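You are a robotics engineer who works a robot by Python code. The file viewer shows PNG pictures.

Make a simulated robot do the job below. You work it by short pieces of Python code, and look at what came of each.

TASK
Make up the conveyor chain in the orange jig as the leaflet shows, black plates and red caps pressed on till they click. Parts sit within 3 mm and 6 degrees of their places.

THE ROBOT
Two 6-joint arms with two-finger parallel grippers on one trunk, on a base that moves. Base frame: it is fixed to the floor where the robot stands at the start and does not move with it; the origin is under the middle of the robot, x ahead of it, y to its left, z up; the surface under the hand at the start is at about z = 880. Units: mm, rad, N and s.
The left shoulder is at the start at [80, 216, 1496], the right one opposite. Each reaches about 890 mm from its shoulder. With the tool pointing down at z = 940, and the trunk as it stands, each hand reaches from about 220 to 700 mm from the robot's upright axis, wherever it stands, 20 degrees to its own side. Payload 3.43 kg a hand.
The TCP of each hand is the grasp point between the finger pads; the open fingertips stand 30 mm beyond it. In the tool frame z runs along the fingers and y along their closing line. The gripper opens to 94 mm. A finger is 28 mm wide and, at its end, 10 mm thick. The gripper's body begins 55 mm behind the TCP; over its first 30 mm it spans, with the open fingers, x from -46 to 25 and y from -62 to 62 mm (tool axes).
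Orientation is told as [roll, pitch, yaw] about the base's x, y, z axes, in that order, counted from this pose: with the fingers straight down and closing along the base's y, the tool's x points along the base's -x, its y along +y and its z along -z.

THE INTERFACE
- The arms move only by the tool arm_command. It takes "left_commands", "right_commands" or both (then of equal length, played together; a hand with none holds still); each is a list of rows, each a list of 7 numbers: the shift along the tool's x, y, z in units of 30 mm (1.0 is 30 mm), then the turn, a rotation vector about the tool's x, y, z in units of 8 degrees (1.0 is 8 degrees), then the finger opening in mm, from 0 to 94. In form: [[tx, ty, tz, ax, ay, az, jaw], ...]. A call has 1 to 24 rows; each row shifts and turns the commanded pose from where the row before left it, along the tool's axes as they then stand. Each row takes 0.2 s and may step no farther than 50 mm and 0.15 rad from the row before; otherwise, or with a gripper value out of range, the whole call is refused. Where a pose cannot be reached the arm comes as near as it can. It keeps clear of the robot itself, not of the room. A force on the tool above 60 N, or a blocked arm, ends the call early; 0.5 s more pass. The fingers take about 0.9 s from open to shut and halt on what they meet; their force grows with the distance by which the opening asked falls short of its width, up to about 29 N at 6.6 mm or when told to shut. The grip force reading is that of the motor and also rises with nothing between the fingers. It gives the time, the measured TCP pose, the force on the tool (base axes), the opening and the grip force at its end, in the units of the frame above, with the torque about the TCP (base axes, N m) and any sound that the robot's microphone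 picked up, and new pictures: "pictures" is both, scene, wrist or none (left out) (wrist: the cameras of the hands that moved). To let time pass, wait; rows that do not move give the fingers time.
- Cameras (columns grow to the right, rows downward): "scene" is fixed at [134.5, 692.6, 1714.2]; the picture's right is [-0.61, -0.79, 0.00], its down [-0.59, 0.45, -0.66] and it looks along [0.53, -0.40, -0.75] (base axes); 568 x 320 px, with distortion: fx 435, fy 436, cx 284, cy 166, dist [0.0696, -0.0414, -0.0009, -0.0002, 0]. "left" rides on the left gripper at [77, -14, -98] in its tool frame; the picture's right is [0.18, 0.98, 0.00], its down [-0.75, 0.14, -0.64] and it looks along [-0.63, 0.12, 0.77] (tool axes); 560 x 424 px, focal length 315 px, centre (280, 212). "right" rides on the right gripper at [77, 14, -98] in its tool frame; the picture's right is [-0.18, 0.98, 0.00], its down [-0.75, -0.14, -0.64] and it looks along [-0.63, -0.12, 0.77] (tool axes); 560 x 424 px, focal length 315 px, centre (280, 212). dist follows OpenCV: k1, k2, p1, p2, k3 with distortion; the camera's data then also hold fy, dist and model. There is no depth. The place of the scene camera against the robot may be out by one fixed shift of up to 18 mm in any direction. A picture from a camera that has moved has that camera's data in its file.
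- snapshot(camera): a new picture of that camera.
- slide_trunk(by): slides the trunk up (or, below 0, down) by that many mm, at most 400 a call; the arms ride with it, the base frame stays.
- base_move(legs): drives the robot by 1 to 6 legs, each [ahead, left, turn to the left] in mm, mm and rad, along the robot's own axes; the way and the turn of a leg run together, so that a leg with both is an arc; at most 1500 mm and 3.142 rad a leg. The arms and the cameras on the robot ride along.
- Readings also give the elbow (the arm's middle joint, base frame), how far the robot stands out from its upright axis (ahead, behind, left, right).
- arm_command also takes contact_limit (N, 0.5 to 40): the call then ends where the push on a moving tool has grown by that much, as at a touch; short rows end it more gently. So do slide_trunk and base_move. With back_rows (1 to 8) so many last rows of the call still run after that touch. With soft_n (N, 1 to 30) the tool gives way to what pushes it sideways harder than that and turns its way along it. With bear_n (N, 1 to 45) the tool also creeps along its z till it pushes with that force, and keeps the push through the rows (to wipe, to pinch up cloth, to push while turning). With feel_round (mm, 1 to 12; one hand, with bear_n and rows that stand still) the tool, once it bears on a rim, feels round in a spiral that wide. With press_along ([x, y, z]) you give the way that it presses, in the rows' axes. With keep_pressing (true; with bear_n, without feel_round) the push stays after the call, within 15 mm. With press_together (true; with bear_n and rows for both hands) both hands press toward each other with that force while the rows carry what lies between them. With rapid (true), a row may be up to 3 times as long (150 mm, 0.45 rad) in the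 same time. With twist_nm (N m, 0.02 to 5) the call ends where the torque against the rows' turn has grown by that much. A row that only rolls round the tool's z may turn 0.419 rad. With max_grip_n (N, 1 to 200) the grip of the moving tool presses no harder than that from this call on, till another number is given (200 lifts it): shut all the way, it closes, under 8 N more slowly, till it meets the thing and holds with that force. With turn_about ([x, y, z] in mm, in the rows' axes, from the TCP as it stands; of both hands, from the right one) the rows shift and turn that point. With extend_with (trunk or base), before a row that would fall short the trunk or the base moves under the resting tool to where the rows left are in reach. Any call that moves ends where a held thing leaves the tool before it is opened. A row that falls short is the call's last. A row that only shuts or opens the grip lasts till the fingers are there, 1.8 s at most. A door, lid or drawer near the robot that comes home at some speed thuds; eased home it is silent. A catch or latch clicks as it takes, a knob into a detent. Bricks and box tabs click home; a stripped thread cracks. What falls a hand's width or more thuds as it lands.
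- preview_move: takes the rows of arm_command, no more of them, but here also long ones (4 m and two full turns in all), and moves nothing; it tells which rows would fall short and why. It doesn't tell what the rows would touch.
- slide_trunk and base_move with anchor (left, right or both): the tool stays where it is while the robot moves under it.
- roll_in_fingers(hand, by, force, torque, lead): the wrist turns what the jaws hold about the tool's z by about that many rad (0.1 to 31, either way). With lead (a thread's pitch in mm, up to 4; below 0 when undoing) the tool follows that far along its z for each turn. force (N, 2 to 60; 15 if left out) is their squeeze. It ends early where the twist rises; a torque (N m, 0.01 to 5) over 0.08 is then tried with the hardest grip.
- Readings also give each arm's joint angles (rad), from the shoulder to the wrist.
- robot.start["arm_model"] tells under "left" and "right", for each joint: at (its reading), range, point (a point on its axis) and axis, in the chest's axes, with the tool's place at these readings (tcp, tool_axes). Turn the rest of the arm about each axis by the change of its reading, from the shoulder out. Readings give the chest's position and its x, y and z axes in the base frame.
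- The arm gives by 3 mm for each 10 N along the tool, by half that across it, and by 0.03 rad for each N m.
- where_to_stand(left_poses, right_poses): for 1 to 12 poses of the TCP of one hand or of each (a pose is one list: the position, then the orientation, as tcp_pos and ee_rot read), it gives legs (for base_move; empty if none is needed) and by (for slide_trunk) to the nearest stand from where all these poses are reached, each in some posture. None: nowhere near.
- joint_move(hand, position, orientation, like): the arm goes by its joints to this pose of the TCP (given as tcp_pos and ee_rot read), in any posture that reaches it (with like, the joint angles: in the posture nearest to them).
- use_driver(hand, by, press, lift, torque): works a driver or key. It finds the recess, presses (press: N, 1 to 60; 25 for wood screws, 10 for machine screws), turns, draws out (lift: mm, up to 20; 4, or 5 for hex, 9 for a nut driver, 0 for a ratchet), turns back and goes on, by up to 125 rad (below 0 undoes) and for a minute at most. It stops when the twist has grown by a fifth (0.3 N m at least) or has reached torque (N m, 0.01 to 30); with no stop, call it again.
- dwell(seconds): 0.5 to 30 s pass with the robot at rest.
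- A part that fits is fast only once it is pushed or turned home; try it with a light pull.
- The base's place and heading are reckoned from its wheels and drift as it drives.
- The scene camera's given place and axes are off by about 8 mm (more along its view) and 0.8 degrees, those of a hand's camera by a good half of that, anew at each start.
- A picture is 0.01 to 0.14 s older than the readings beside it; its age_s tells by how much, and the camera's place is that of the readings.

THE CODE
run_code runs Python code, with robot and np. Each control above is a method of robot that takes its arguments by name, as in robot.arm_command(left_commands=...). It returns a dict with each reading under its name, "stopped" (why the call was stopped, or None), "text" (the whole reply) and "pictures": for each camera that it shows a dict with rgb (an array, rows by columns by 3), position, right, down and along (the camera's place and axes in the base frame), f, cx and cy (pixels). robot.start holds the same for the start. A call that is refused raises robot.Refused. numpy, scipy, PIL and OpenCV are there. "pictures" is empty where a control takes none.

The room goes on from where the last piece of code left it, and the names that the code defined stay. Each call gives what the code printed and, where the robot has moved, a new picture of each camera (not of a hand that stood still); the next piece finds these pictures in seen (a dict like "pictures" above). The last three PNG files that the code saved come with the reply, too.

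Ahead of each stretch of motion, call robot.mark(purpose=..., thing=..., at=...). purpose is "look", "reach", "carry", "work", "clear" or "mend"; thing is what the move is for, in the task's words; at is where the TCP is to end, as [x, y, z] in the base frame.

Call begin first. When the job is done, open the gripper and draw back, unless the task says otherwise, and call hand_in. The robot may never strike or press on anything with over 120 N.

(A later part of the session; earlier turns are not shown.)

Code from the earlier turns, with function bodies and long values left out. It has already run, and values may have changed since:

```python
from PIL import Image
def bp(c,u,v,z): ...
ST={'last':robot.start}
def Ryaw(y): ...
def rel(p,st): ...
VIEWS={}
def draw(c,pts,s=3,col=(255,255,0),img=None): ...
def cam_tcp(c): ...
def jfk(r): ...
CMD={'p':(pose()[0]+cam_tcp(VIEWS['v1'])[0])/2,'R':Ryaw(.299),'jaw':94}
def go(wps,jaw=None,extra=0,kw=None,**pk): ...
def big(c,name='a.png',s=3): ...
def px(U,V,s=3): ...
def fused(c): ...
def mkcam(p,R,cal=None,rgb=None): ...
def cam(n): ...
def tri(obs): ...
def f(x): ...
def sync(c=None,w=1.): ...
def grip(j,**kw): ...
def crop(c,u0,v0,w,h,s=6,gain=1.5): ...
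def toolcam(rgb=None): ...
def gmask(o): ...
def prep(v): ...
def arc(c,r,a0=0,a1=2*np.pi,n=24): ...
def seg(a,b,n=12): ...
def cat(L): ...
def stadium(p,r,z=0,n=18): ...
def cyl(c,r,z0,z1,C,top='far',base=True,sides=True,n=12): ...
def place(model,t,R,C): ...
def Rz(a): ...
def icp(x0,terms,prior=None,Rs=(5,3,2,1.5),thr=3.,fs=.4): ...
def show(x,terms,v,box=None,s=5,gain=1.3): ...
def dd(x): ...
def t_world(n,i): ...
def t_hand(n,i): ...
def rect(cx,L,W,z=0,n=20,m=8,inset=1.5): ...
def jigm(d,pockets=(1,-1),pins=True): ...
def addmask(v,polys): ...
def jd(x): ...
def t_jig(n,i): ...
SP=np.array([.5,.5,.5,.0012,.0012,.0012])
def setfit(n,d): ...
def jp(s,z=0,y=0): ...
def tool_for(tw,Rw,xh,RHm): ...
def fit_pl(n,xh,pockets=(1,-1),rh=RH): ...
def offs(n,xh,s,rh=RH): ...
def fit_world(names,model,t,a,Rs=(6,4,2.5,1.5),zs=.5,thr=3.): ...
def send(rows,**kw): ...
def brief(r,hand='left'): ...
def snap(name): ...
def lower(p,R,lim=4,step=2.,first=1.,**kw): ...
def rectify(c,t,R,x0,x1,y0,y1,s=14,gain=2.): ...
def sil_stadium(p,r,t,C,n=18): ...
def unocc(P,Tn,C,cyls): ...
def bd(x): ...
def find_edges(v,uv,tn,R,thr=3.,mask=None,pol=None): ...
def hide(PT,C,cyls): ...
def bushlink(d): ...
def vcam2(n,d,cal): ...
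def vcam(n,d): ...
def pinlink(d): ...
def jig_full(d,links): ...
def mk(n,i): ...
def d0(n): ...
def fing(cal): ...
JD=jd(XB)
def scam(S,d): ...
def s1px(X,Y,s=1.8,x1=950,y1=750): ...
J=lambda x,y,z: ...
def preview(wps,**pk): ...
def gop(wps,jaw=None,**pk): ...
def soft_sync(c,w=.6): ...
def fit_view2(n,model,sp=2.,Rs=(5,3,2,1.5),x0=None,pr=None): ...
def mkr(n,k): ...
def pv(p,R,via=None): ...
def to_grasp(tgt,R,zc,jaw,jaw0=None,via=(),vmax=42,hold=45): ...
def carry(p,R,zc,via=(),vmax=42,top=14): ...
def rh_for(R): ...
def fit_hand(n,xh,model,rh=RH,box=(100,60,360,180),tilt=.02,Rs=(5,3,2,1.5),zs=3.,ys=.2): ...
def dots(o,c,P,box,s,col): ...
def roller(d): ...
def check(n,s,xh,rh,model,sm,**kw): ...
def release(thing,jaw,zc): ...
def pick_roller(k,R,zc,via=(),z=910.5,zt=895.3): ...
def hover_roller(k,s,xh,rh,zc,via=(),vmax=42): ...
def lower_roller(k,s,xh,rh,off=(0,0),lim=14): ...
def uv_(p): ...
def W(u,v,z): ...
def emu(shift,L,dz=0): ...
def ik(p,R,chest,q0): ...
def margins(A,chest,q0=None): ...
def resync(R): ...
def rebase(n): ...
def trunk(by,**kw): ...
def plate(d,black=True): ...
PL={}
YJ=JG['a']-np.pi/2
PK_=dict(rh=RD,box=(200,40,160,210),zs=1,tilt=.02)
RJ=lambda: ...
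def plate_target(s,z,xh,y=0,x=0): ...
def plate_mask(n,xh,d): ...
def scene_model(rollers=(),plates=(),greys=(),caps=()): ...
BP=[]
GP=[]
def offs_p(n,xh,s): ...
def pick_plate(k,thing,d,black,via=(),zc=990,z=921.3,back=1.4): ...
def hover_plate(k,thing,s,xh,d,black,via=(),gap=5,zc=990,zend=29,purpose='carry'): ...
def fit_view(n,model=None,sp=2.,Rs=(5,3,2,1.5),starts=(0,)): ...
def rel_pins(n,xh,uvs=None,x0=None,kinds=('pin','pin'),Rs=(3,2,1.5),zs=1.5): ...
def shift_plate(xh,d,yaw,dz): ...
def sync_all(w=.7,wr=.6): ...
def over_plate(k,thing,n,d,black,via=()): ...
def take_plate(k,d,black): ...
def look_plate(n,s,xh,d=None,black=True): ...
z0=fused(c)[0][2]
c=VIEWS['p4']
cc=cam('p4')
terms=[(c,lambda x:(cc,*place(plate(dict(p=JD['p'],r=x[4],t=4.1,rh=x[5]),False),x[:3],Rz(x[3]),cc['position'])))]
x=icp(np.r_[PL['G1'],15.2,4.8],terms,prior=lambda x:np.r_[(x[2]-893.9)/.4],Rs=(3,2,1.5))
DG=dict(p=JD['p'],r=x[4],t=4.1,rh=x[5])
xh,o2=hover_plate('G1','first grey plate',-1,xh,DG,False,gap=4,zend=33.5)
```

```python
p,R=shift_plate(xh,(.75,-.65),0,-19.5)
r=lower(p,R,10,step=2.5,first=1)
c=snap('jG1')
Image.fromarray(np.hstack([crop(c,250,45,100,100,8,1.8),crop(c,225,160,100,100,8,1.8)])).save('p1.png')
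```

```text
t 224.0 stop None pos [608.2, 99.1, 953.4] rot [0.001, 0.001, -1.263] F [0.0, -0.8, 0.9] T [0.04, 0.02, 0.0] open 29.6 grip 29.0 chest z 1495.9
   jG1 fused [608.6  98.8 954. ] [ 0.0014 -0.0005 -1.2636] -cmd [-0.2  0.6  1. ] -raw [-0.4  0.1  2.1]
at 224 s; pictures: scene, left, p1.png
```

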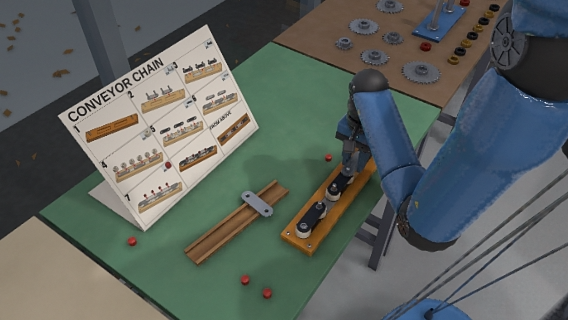

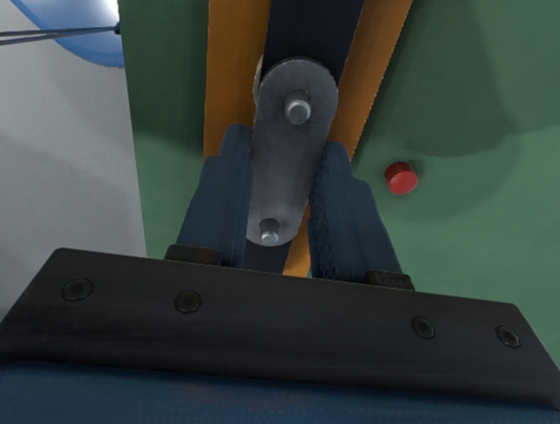

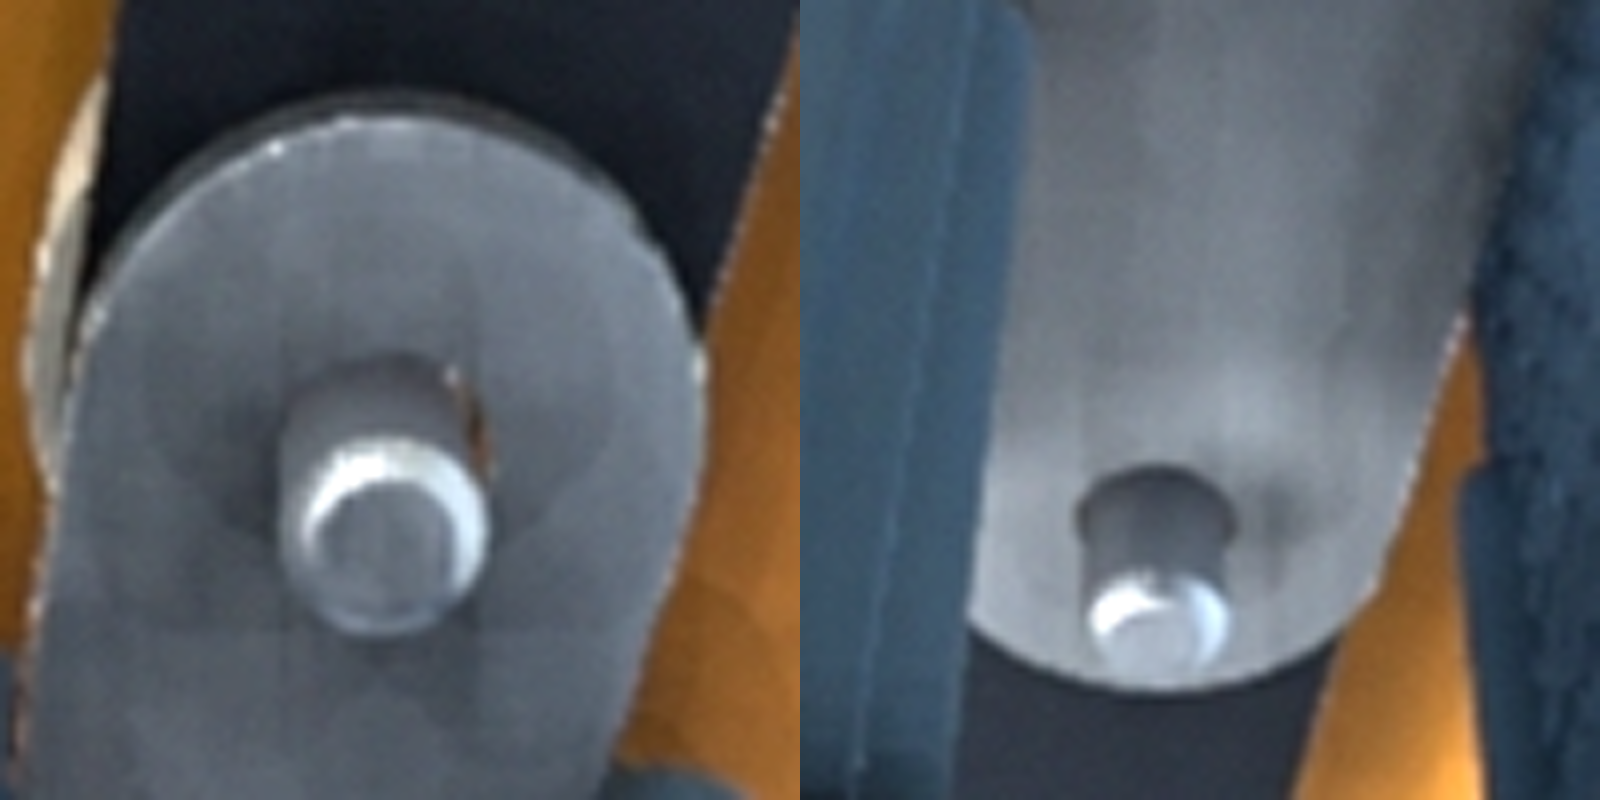

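```python
release('first grey plate',44,990);GP.append(-1);sync_all(.5,.3)
over_plate('G2','second grey plate','p5',DG,False)
def take_plate(k,d,black):
    t=PL[k];a=t[3];tg=np.r_[t[:2]-.3*np.array([np.cos(a),np.sin(a)]),918]
    r=lower(tg,Ryaw(a),4,step=5,first=5)
    r=grip(0);assert 26<r['left_opening']<32
    c=snap('g'+k);p,Q=fused(c);soft_sync(c,.5)
    x0=np.r_[Q.T@(t[:3]-p),0,0,0];x0[1]=.3
    return fit_hand('g'+k,x0,plate(d,black),**PK_)
xh,o0=take_plate('G2',DG,False);xg=xh.copy()
xh,o2=hover_plate('G2','second grey plate',1,xh,DG,False,gap=3.5,zend=33.5);Image.fromarray(o2).save('p2.png')
```

```text
t 224.8 stop None pos [608.9, 98.4, 952.8] rot [0.004, 0.002, -1.263] F [0.0, -0.7, -1.0] T [-0.01, -0.01, -0.02] open 44.9 grip 0.0 chest z 1495.8
t 228.5 stop None pos [673.0, 341.3, 942.7] rot [-0.005, 0.0, 0.151] F [-0.2, 0.3, -0.3] T [0.02, -0.01, 0.03] open 44.9 grip 0.0 chest z 1495.9
   p5 fused [673.2 342.  942.5] [-0.0039 -0.0011  0.1522] -cmd [-0.3  0.9 -0.5] -raw [-0.6  0.8  0.5]
world [674.786 343.151 894.011   0.15 ] [0.086 0.049 0.181 0.002]
[ 0.286  2.051  0.111 -0.   ]
t 229.9 stop None pos [675.8, 342.8, 916.3] rot [-0.005, 0.0, 0.151] F [0.0, -0.5, -0.1] T [0.0, -0.01, 0.01] open 44.9 grip 0.1 chest z 1495.9
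t 230.9 stop None pos [675.7, 342.8, 916.5] rot [-0.005, -0.002, 0.151] F [-0.7, 0.3, 0.8] T [0.01, 0.02, 0.02] open 29.5 grip 29.4 chest z 1495.9
   gG2 fused [675.  343.1 917.1] [-0.0043 -0.0026  0.1507] -cmd [ 0.5  0.  -0.9] -raw [ 0.   0.4 -0.2]
in hand [-0.852, 0.484, 23.442, 0.006, -0.006, 0.005] [0.142 0.071 0.332 0.014 0.005 0.002]
t 235.3 stop None pos [571.0, 218.6, 969.4] rot [-0.001, -0.007, -1.259] F [0.0, 0.1, -1.7] T [0.01, -0.01, -0.03] open 29.5 grip 28.8 chest z 1495.9
   hG2 fused [570.8 219.2 970.9] [ 0.0007 -0.0061 -1.2594] -cmd [-0.5  0.8  0.3] -raw [-0.7  1.1  0.6]
in hand [-0.535, 0.324, 22.733, -0.004, 0.003, 0.004] [0.184 0.075 0.36  0.014 0.005 0.002]
   start -2 [-0.28 -0.   -0.45] 60.4
   start 0 [-0.28 -0.   -0.46] 60.4
   start 2 [-0.28 -0.   -0.46] 60.4
view corr [-0.2835 -0.0044 -0.455   0.0001 -0.0011  0.001 ] [0.187  0.368  0.227  0.0017 0.0016 0.0011]
plate in jig frame [ 1.14  0.68 52.19] [-0.0056  0.0036  0.0003]
at 235 s; pictures: scene, left, p1.png, p2.png
```

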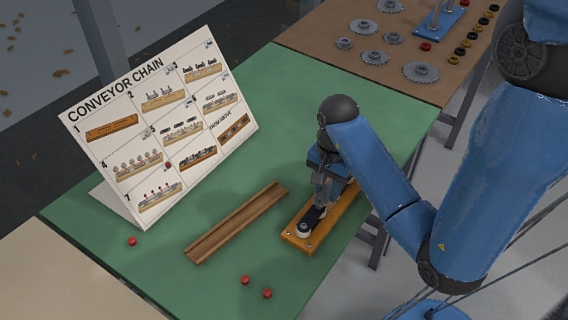

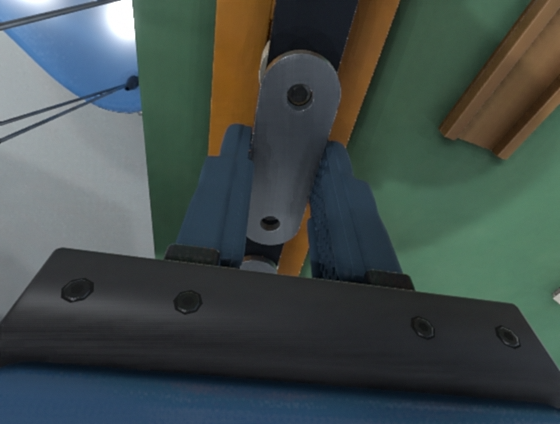

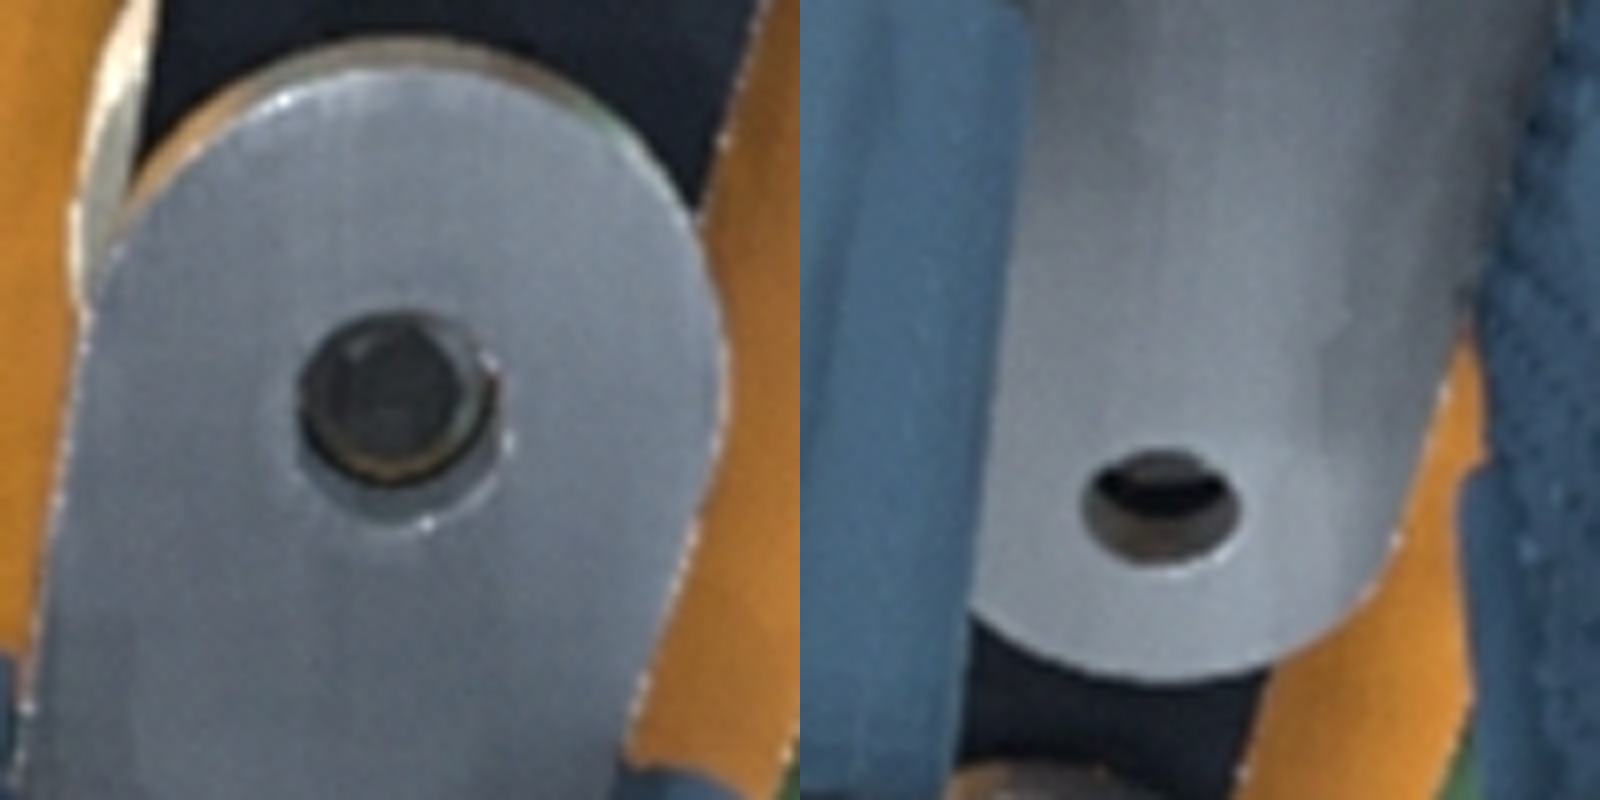

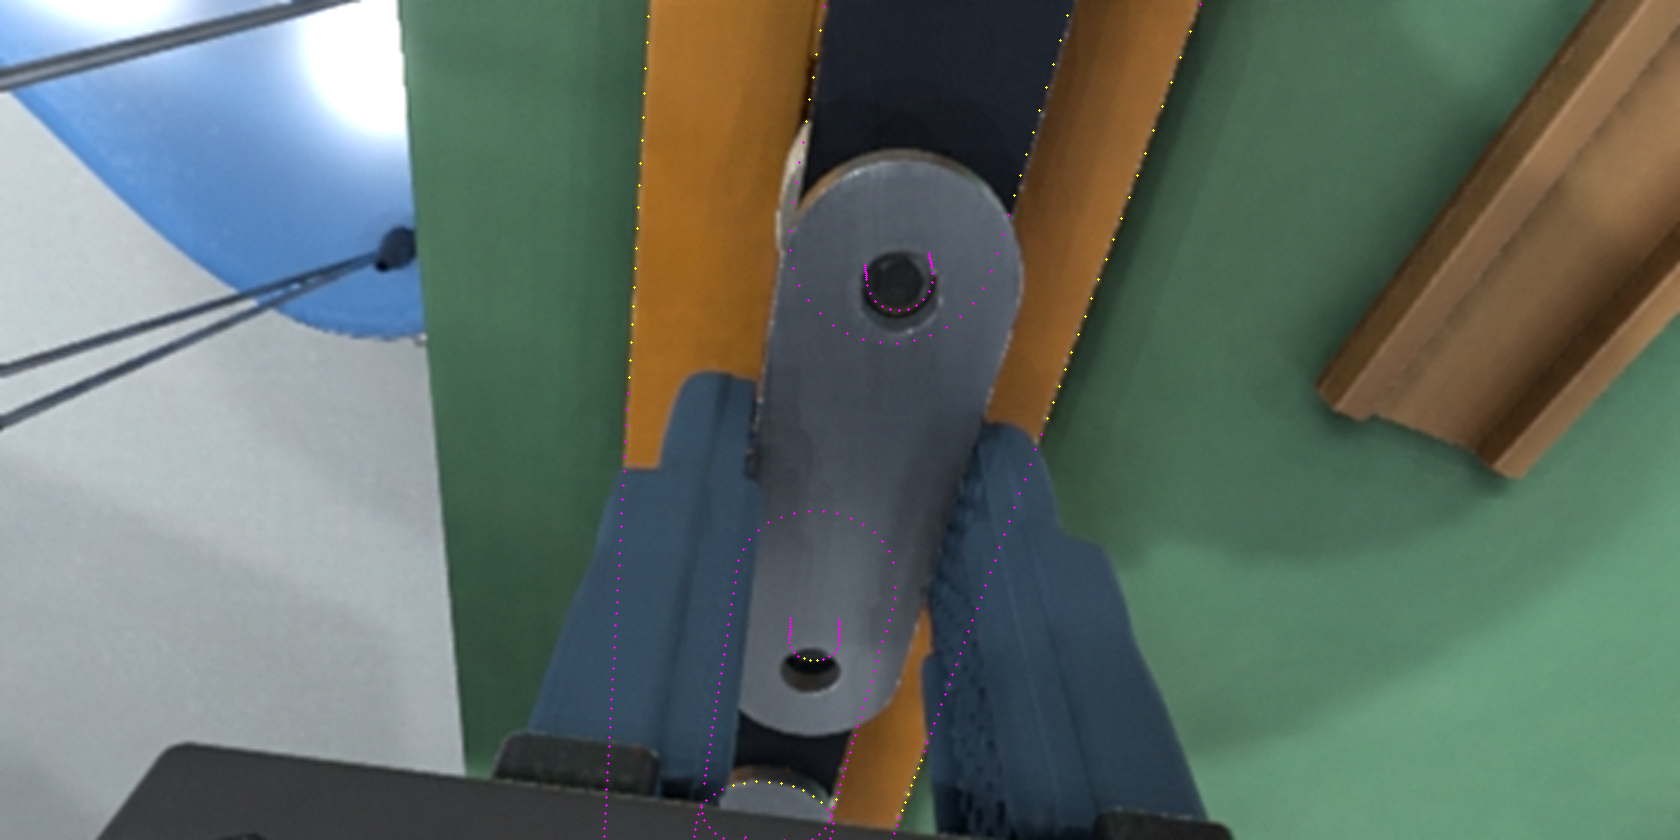

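```python
import inspect
big(VIEWS['hG2'])
```

```text
at 235 s; pictures: a.png
```

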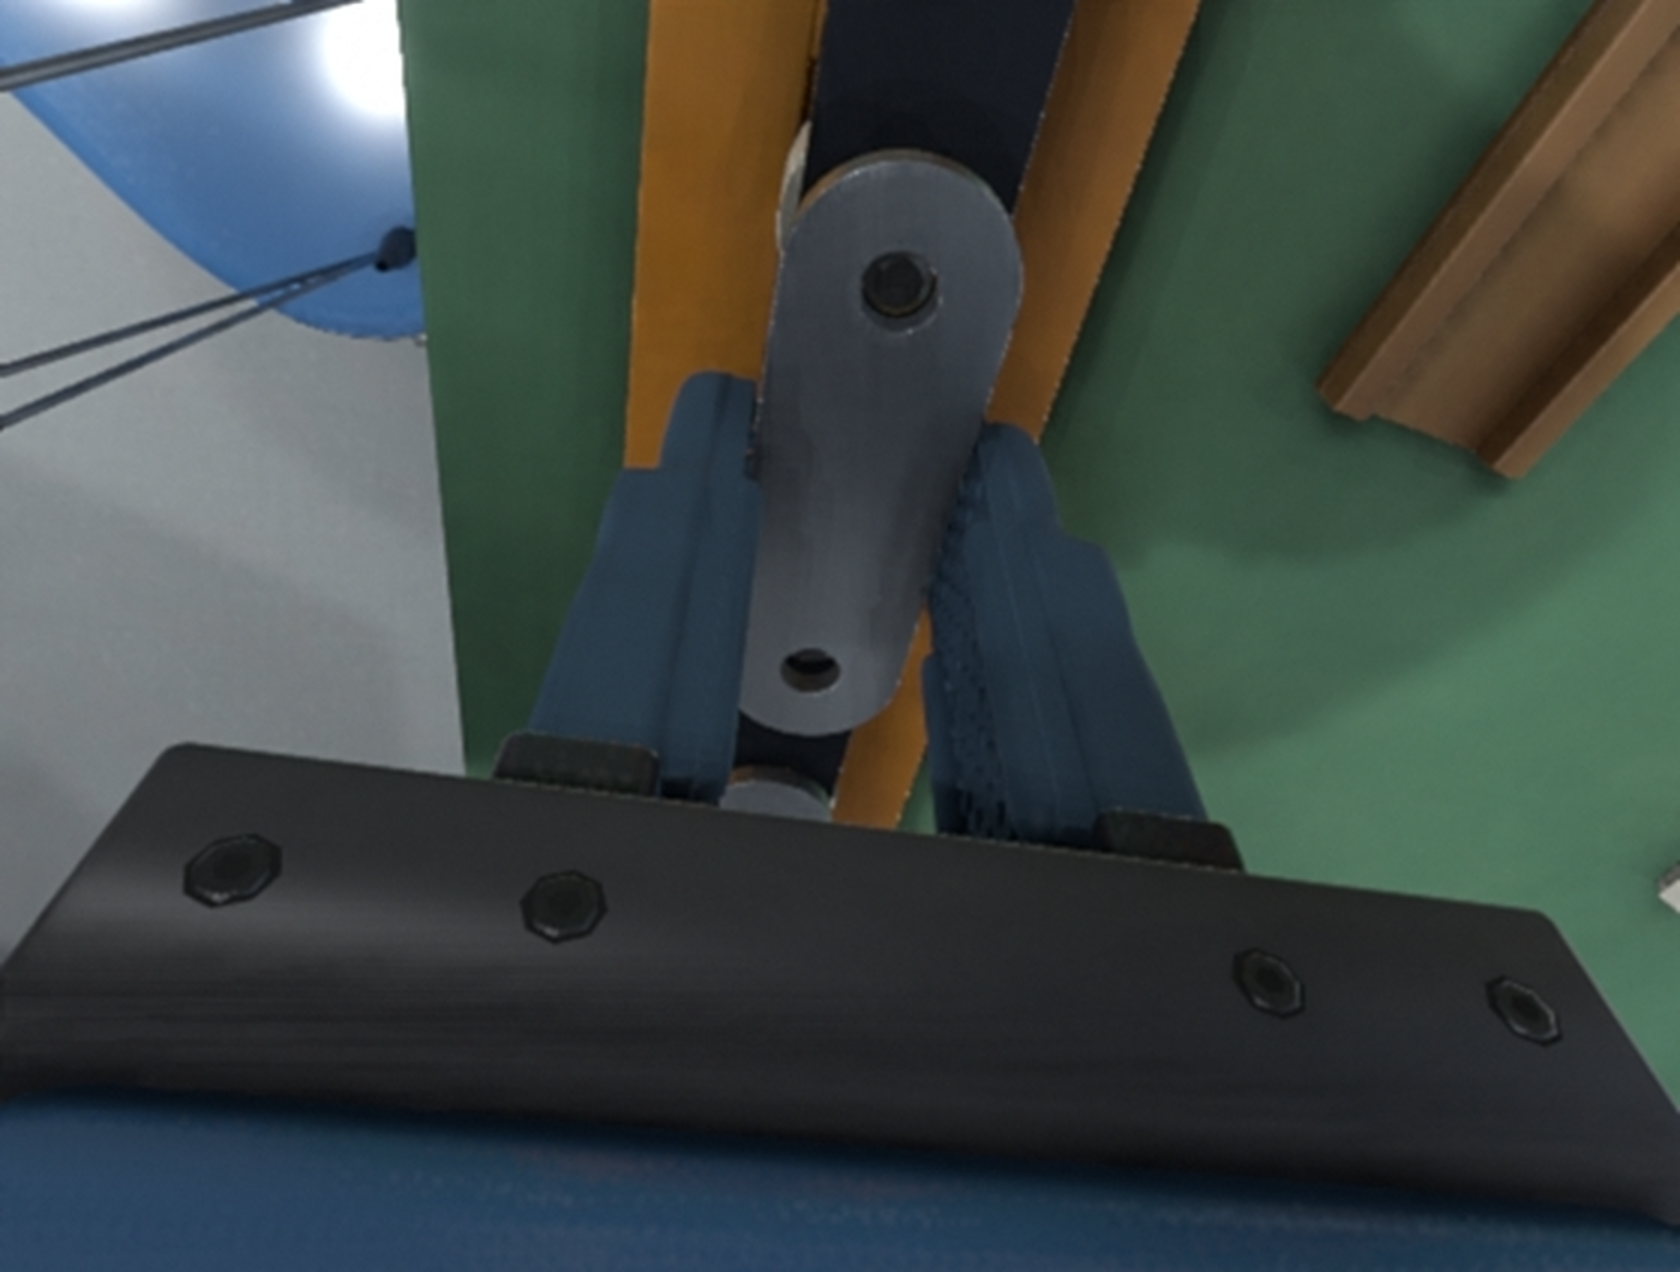

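```python
p,R=shift_plate(xh,(1.1,.3),0,-19)
robot.mark(purpose='carry',thing='second grey plate',at=[float(a) for a in p])
r=lower(p,R,10,step=2.5,first=1)
c=snap('sG2');big(c)
```

```text
t 237.6 stop None pos [571.7, 216.9, 954.2] rot [0.001, -0.007, -1.259] F [-0.7, -0.7, -1.2] T [-0.02, -0.05, 0.02] open 29.5 grip 28.5 chest z 1495.9
   sG2 fused [571.8 217.2 954.2] [ 0.0011 -0.0059 -1.2593] -cmd [-0.1 -0.3  2.6] -raw [-0.2  0.1  2.9]
at 238 s; pictures: scene, left, a.png
```

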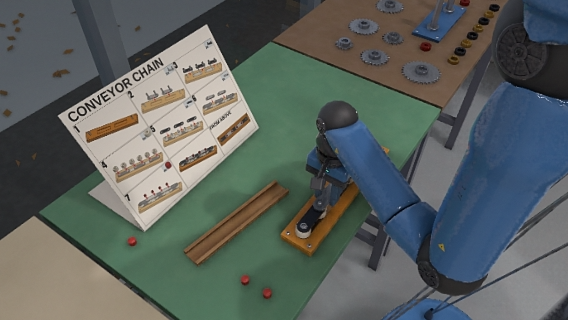

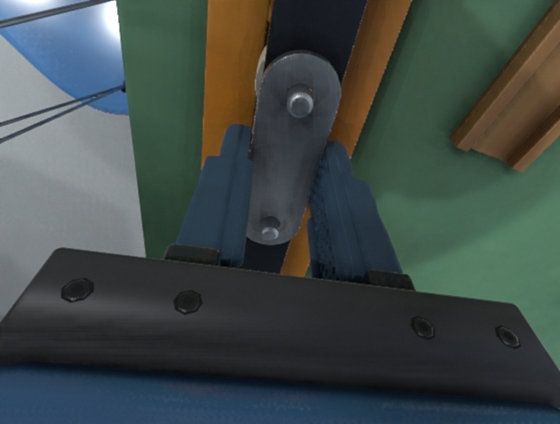

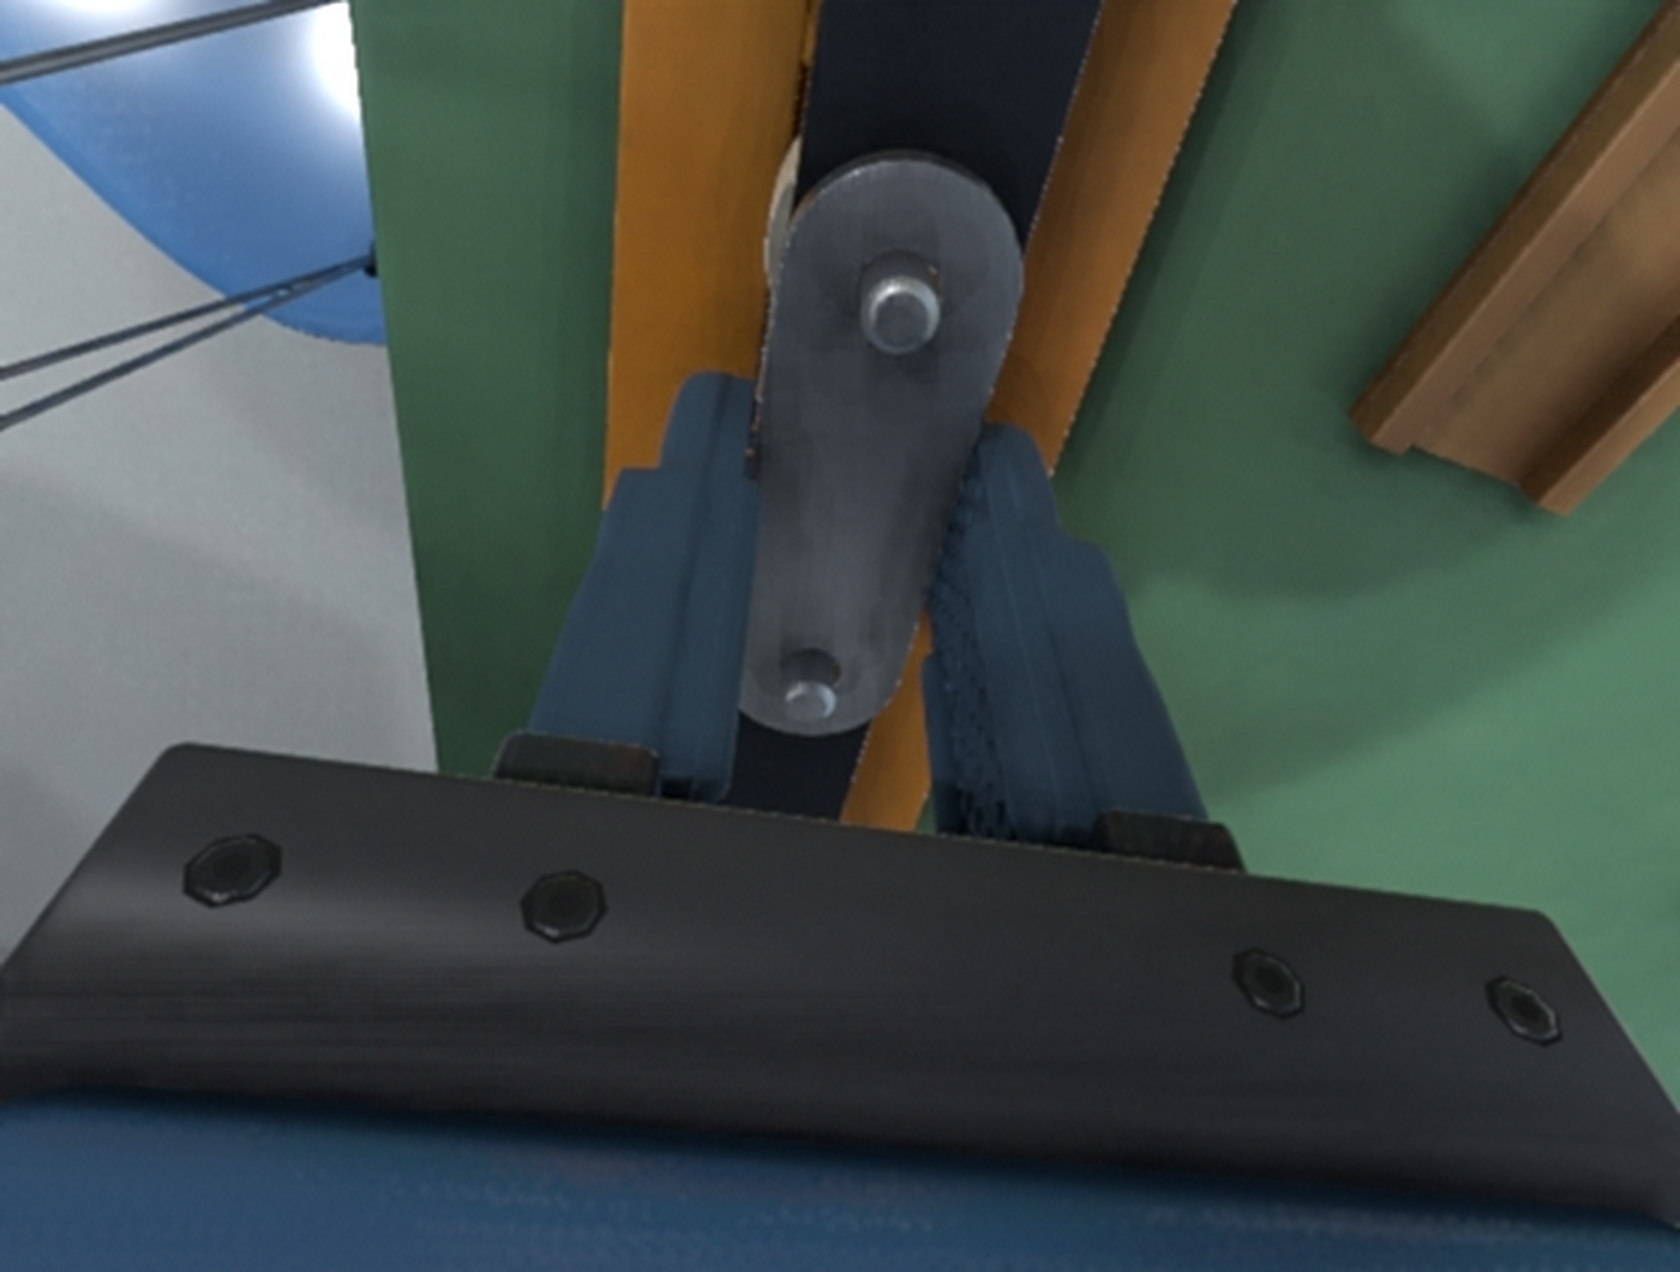

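```python
sync_all(.7,.3);print(CMD['p'])
p=CMD['p'].copy();p[2]=950.6
r=lower(p,CMD['R'],4,step=1.5,first=1.5)
c=snap('sG2b')
r=release('second grey plate',44,990);GP.append(1);sync_all(.5,.3)
c=snap('rG2');big(c)
```

```text
[571.81169347 217.48871735 953.56199706]
t 238.8 stop stopped in row 2 (left hand): the force on the tool changed by as much as was asked; the commanded pose now lies on the row's line, as far along as the tool got pos [572.3, 217.2, 952.1] rot [0.0, -0.001, -1.26] F [0.0, 0.2, 0.1] T [0.07, 0.03, 0.0] open 29.5 grip 28.7 chest z 1495.9
   >> stopped in row 2 (left hand): the force on the tool changed by as much as was asked; the commanded pose now lies on the row's line, as far along as the tool got
   sG2b fused [572.  217.5 952.5] [ 0.0011 -0.0033 -1.26  ] -cmd [ 0.  -0.2 -0.1] -raw [-0.3  0.3  0.4]
t 239.5 stop None pos [572.4, 217.1, 951.8] rot [0.0, -0.001, -1.26] F [-0.2, -0.4, -0.4] T [0.03, 0.01, -0.02] open 44.6 grip 0.0 chest z 1495.9
   rG2 fused [572.1 217.5 952.3] [ 0.001  -0.0032 -1.26  ] -cmd [ 0.1 -0.2 -0.2] -raw [-0.2  0.3  0.2]
at 240 s; pictures: scene, left, a.png
```

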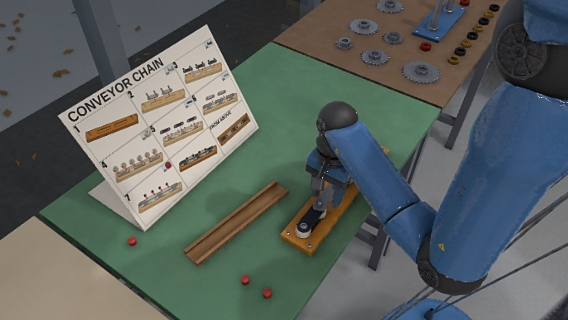

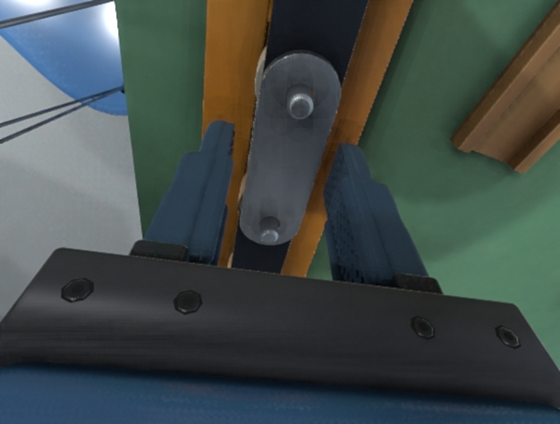

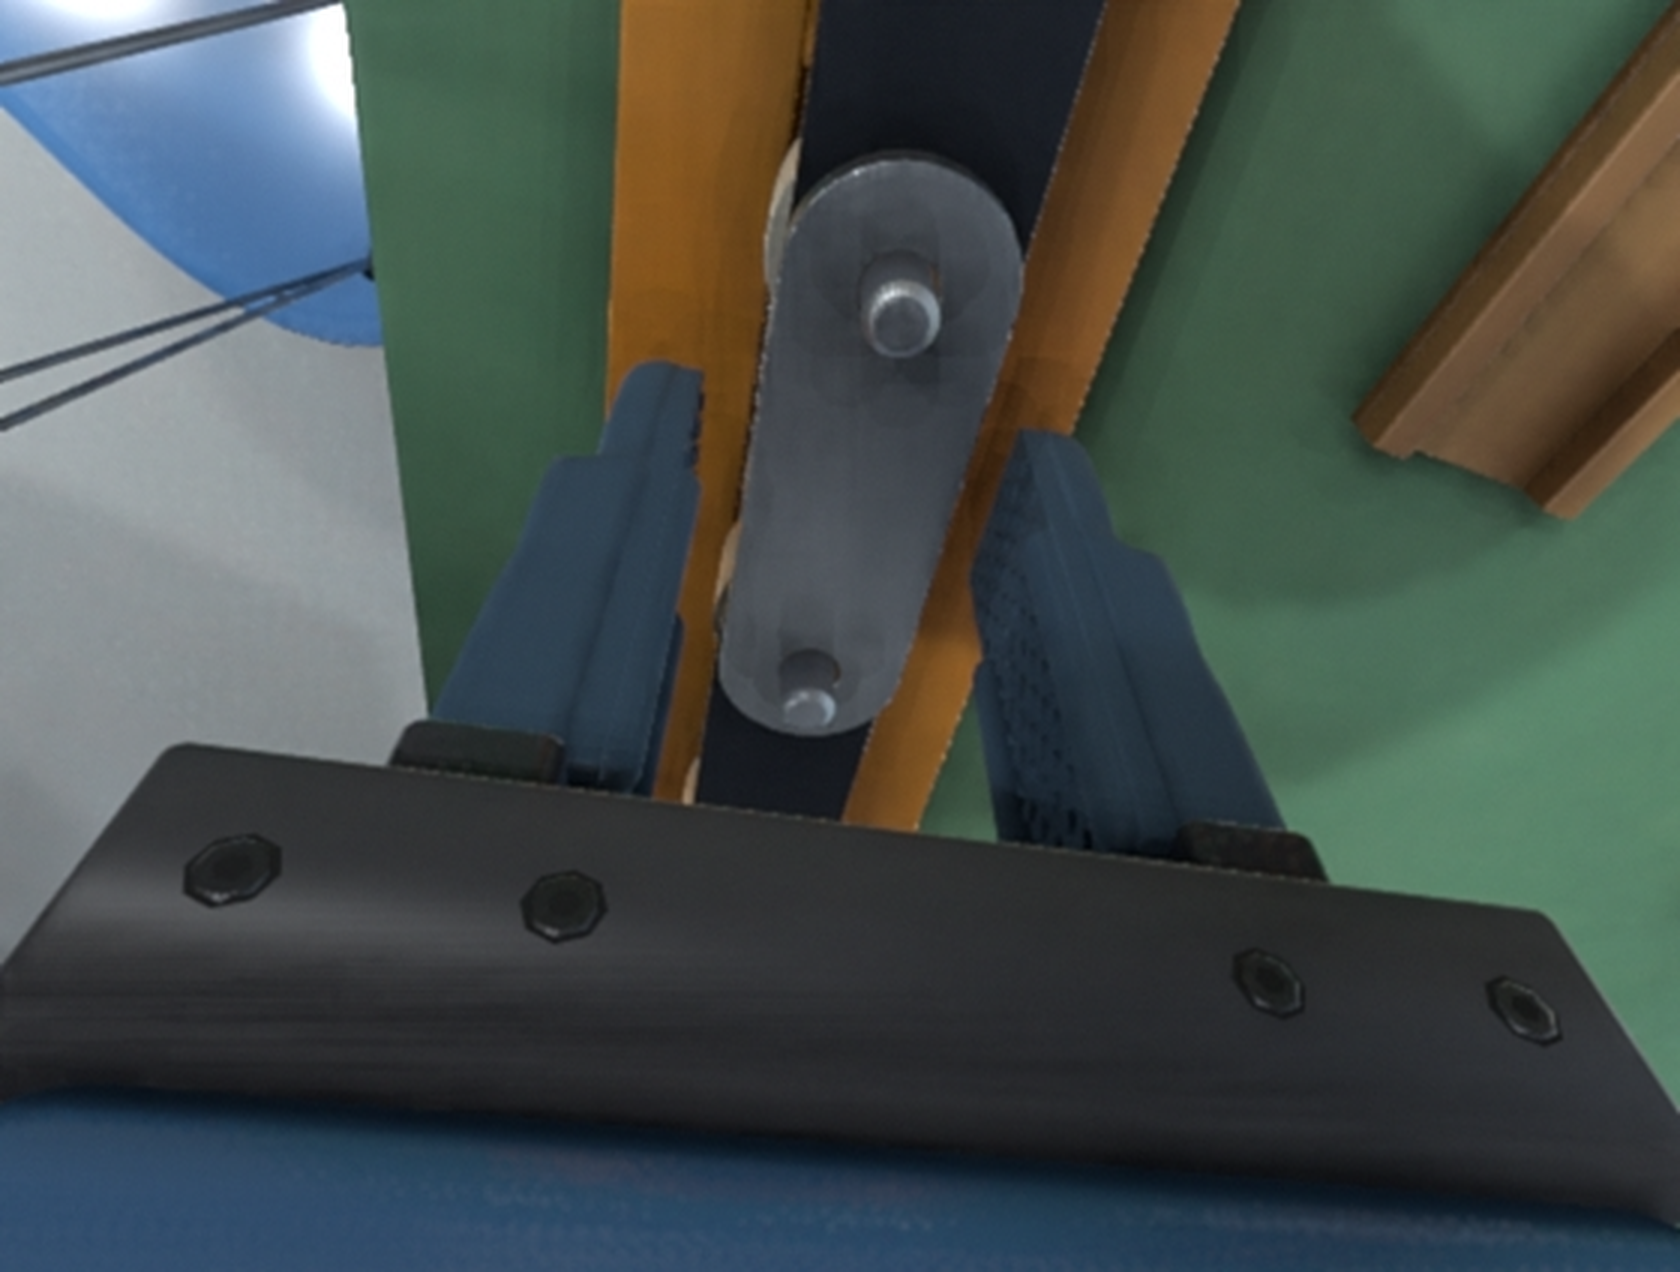

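```python
c=cam('rG2')
for U,V in[(1355,418),(1565,518),(1680,100)]:
    print(bp(c,*px(U,V),880).round(1))
print([k for k in VIEWS])
print([jp(s,44).round(1) for s in(-1.5,-.5,.5,1.5)])
tgt=np.array([692.8,103.5,940.])
print(preview([[572,217,990],[tgt[0],tgt[1],990],(np.r_[tgt[:2],912],Ryaw(YJ))],rad=25,ori=('d',30,45)))
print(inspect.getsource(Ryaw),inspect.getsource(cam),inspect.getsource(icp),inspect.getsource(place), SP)
```

```text
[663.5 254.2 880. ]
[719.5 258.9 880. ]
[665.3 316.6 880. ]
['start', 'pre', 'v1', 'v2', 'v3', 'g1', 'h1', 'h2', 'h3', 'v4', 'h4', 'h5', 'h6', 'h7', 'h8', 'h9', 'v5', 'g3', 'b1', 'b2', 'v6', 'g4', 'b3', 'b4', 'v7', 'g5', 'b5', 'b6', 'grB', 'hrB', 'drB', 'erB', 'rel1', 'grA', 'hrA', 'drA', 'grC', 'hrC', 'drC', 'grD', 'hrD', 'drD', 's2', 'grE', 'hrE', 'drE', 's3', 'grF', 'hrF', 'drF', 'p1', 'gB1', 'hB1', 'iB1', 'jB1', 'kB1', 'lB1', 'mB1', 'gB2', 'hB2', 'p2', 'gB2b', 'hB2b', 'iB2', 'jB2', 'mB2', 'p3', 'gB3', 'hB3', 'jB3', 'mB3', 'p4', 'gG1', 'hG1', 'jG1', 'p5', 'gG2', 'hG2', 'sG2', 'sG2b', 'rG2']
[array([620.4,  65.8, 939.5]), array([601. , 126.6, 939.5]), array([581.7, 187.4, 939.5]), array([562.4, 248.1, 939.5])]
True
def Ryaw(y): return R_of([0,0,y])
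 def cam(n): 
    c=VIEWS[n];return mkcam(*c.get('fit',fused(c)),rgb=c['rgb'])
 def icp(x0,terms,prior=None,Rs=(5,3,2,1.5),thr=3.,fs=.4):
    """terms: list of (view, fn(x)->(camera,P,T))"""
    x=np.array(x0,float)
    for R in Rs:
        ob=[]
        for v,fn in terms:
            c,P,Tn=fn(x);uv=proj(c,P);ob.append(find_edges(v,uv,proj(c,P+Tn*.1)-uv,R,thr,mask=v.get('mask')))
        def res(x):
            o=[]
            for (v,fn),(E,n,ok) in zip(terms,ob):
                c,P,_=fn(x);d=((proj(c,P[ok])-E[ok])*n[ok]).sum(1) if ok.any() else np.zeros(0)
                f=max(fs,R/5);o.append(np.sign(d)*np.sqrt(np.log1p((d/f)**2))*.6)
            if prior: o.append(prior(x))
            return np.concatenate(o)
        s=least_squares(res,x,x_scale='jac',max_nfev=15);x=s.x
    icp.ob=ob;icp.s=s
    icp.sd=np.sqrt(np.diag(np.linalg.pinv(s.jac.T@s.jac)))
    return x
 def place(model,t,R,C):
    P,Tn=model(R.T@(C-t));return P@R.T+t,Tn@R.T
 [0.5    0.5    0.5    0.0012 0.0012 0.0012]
at 240 s; pictures: scene
```

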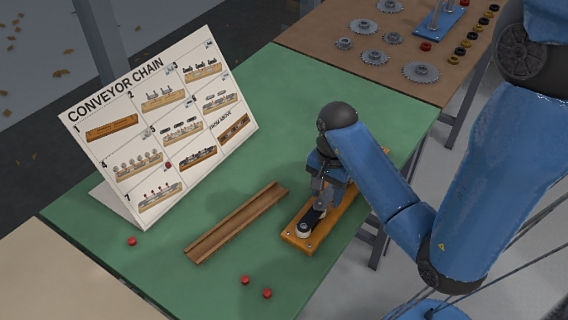

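```python
tgt=np.array([692.8,103.5,934.])
robot.mark(purpose='reach',thing='first red cap',at=[692.8,103.5,912.])
p=CMD['p'].copy()
r=gop([[p[0],p[1],995],[tgt[0],tgt[1],995],(tgt,Ryaw(YJ))],jaw=38,rad=22,ori=('d',32,30),acc=11)
c=snap('pC1');big(c)
```

```text
t 243.7 stop None pos [692.5, 102.6, 933.6] rot [-0.004, 0.002, 0.307] F [0.2, 1.0, 0.1] T [-0.02, -0.02, -0.02] open 37.3 grip 0.1 chest z 1495.9
   pC1 fused [693.  102.7 934. ] [-0.0033  0.0017  0.3074] -cmd [ 0.2 -0.8  0. ] -raw [-0.  -0.3  0.6]
at 244 s; pictures: scene, left, a.png
```

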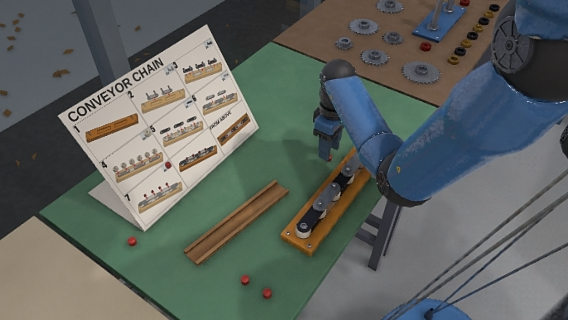

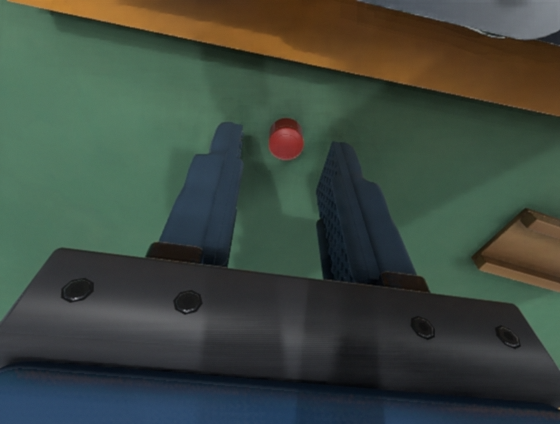

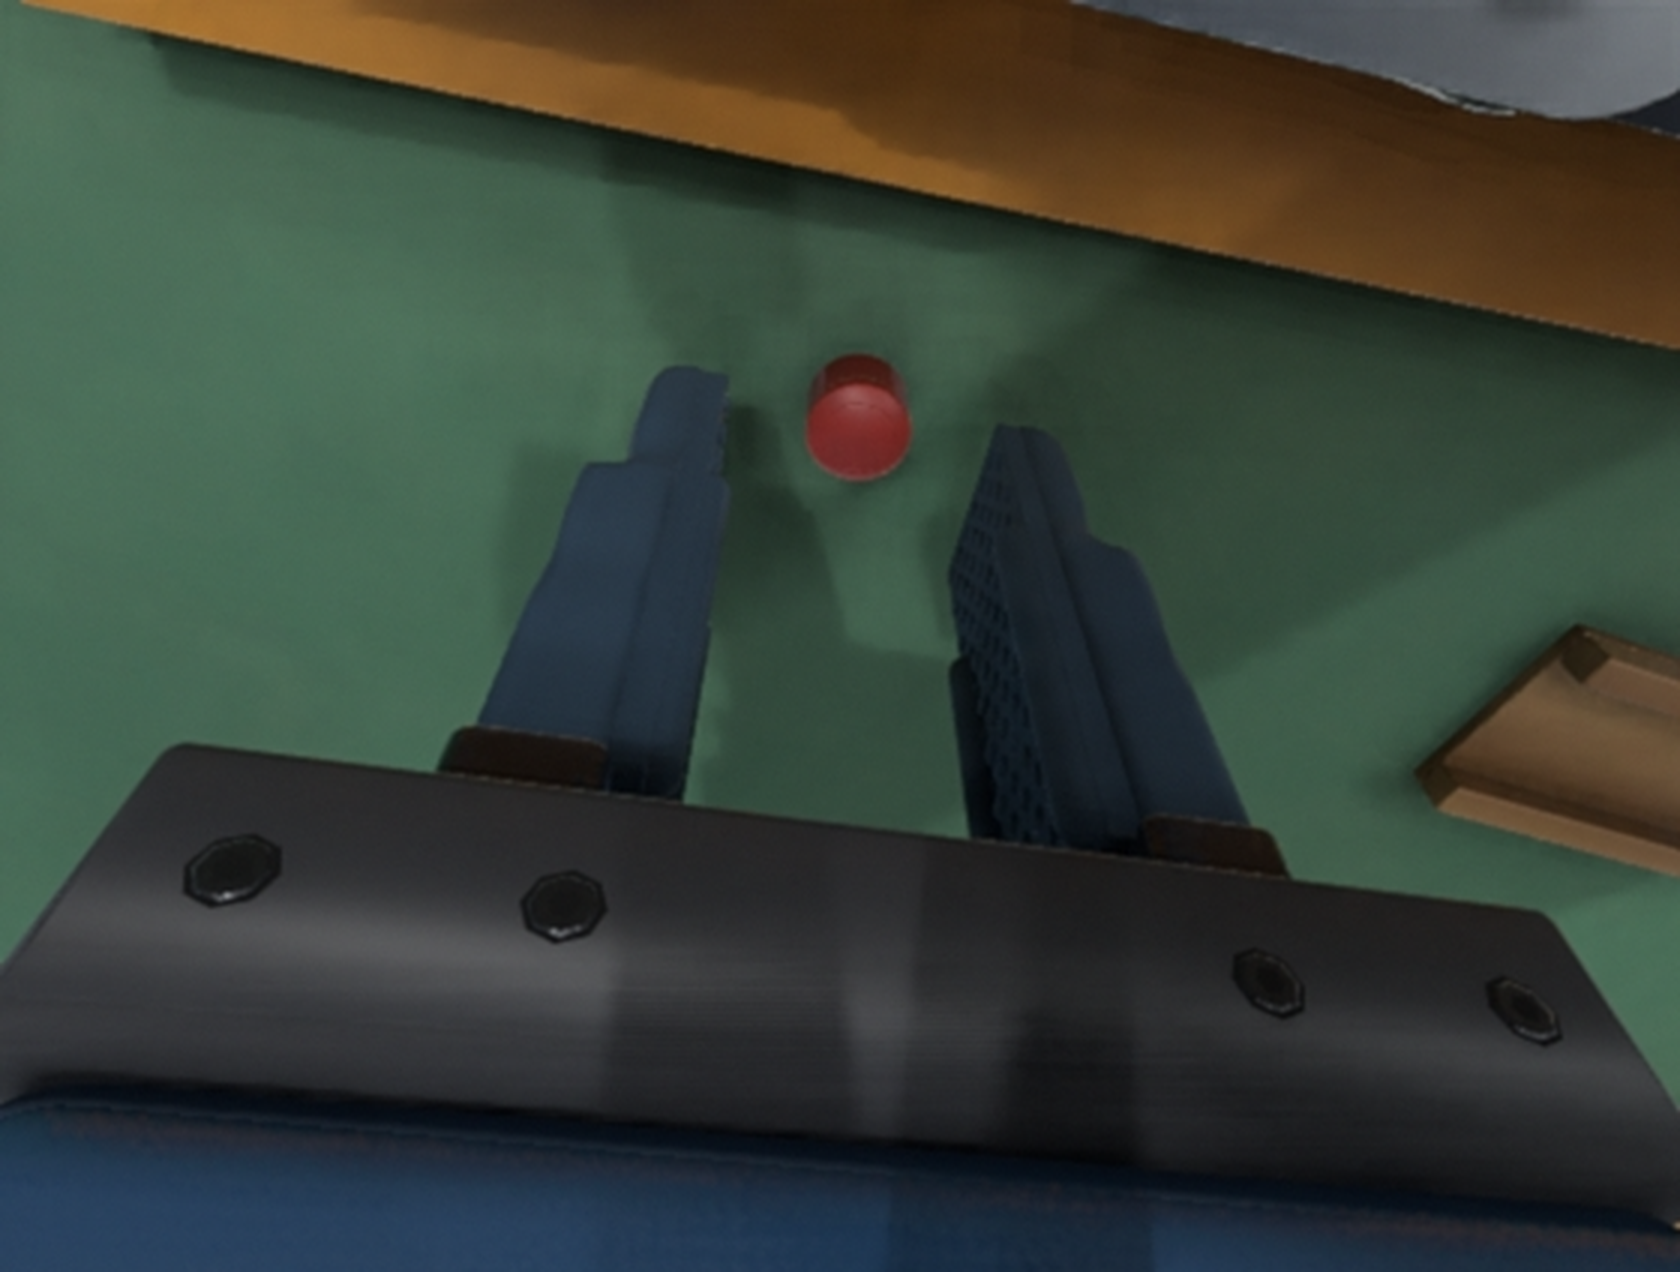

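```python
DC={'r':7.5,'h':11.5}
def capm(d): return lambda C: cyl(np.zeros(2),d['r'],-d['h'],0,C,top='all',n=18)
c=cam('pC1');t0=bp(c,*px(859,432),888.3);print(t0)
ZT=876.9
def fn(x): return (c,*place(capm({'r':x[3],'h':x[2]-ZT}),x[:3],np.eye(3),c['position']))
terms=[(VIEWS['pC1'],fn)]
x=icp(np.r_[t0,7.5],terms,Rs=(3,2,1.5,1.5));print(x.round(2),icp.sd.round(2))
Image.fromarray(show(x,terms,VIEWS['pC1'],(240,100,100,80),12)).save('a.png')
Image.fromarray(crop(VIEWS['pC1'],240,100,100,80,12)).save('b.png')
```

```text
[692.16539611 104.60184402 888.3       ]
[692.39 104.52 888.79   8.46] [0.14 0.1  0.36 0.06]
at 244 s; pictures: a.png, b.png
```

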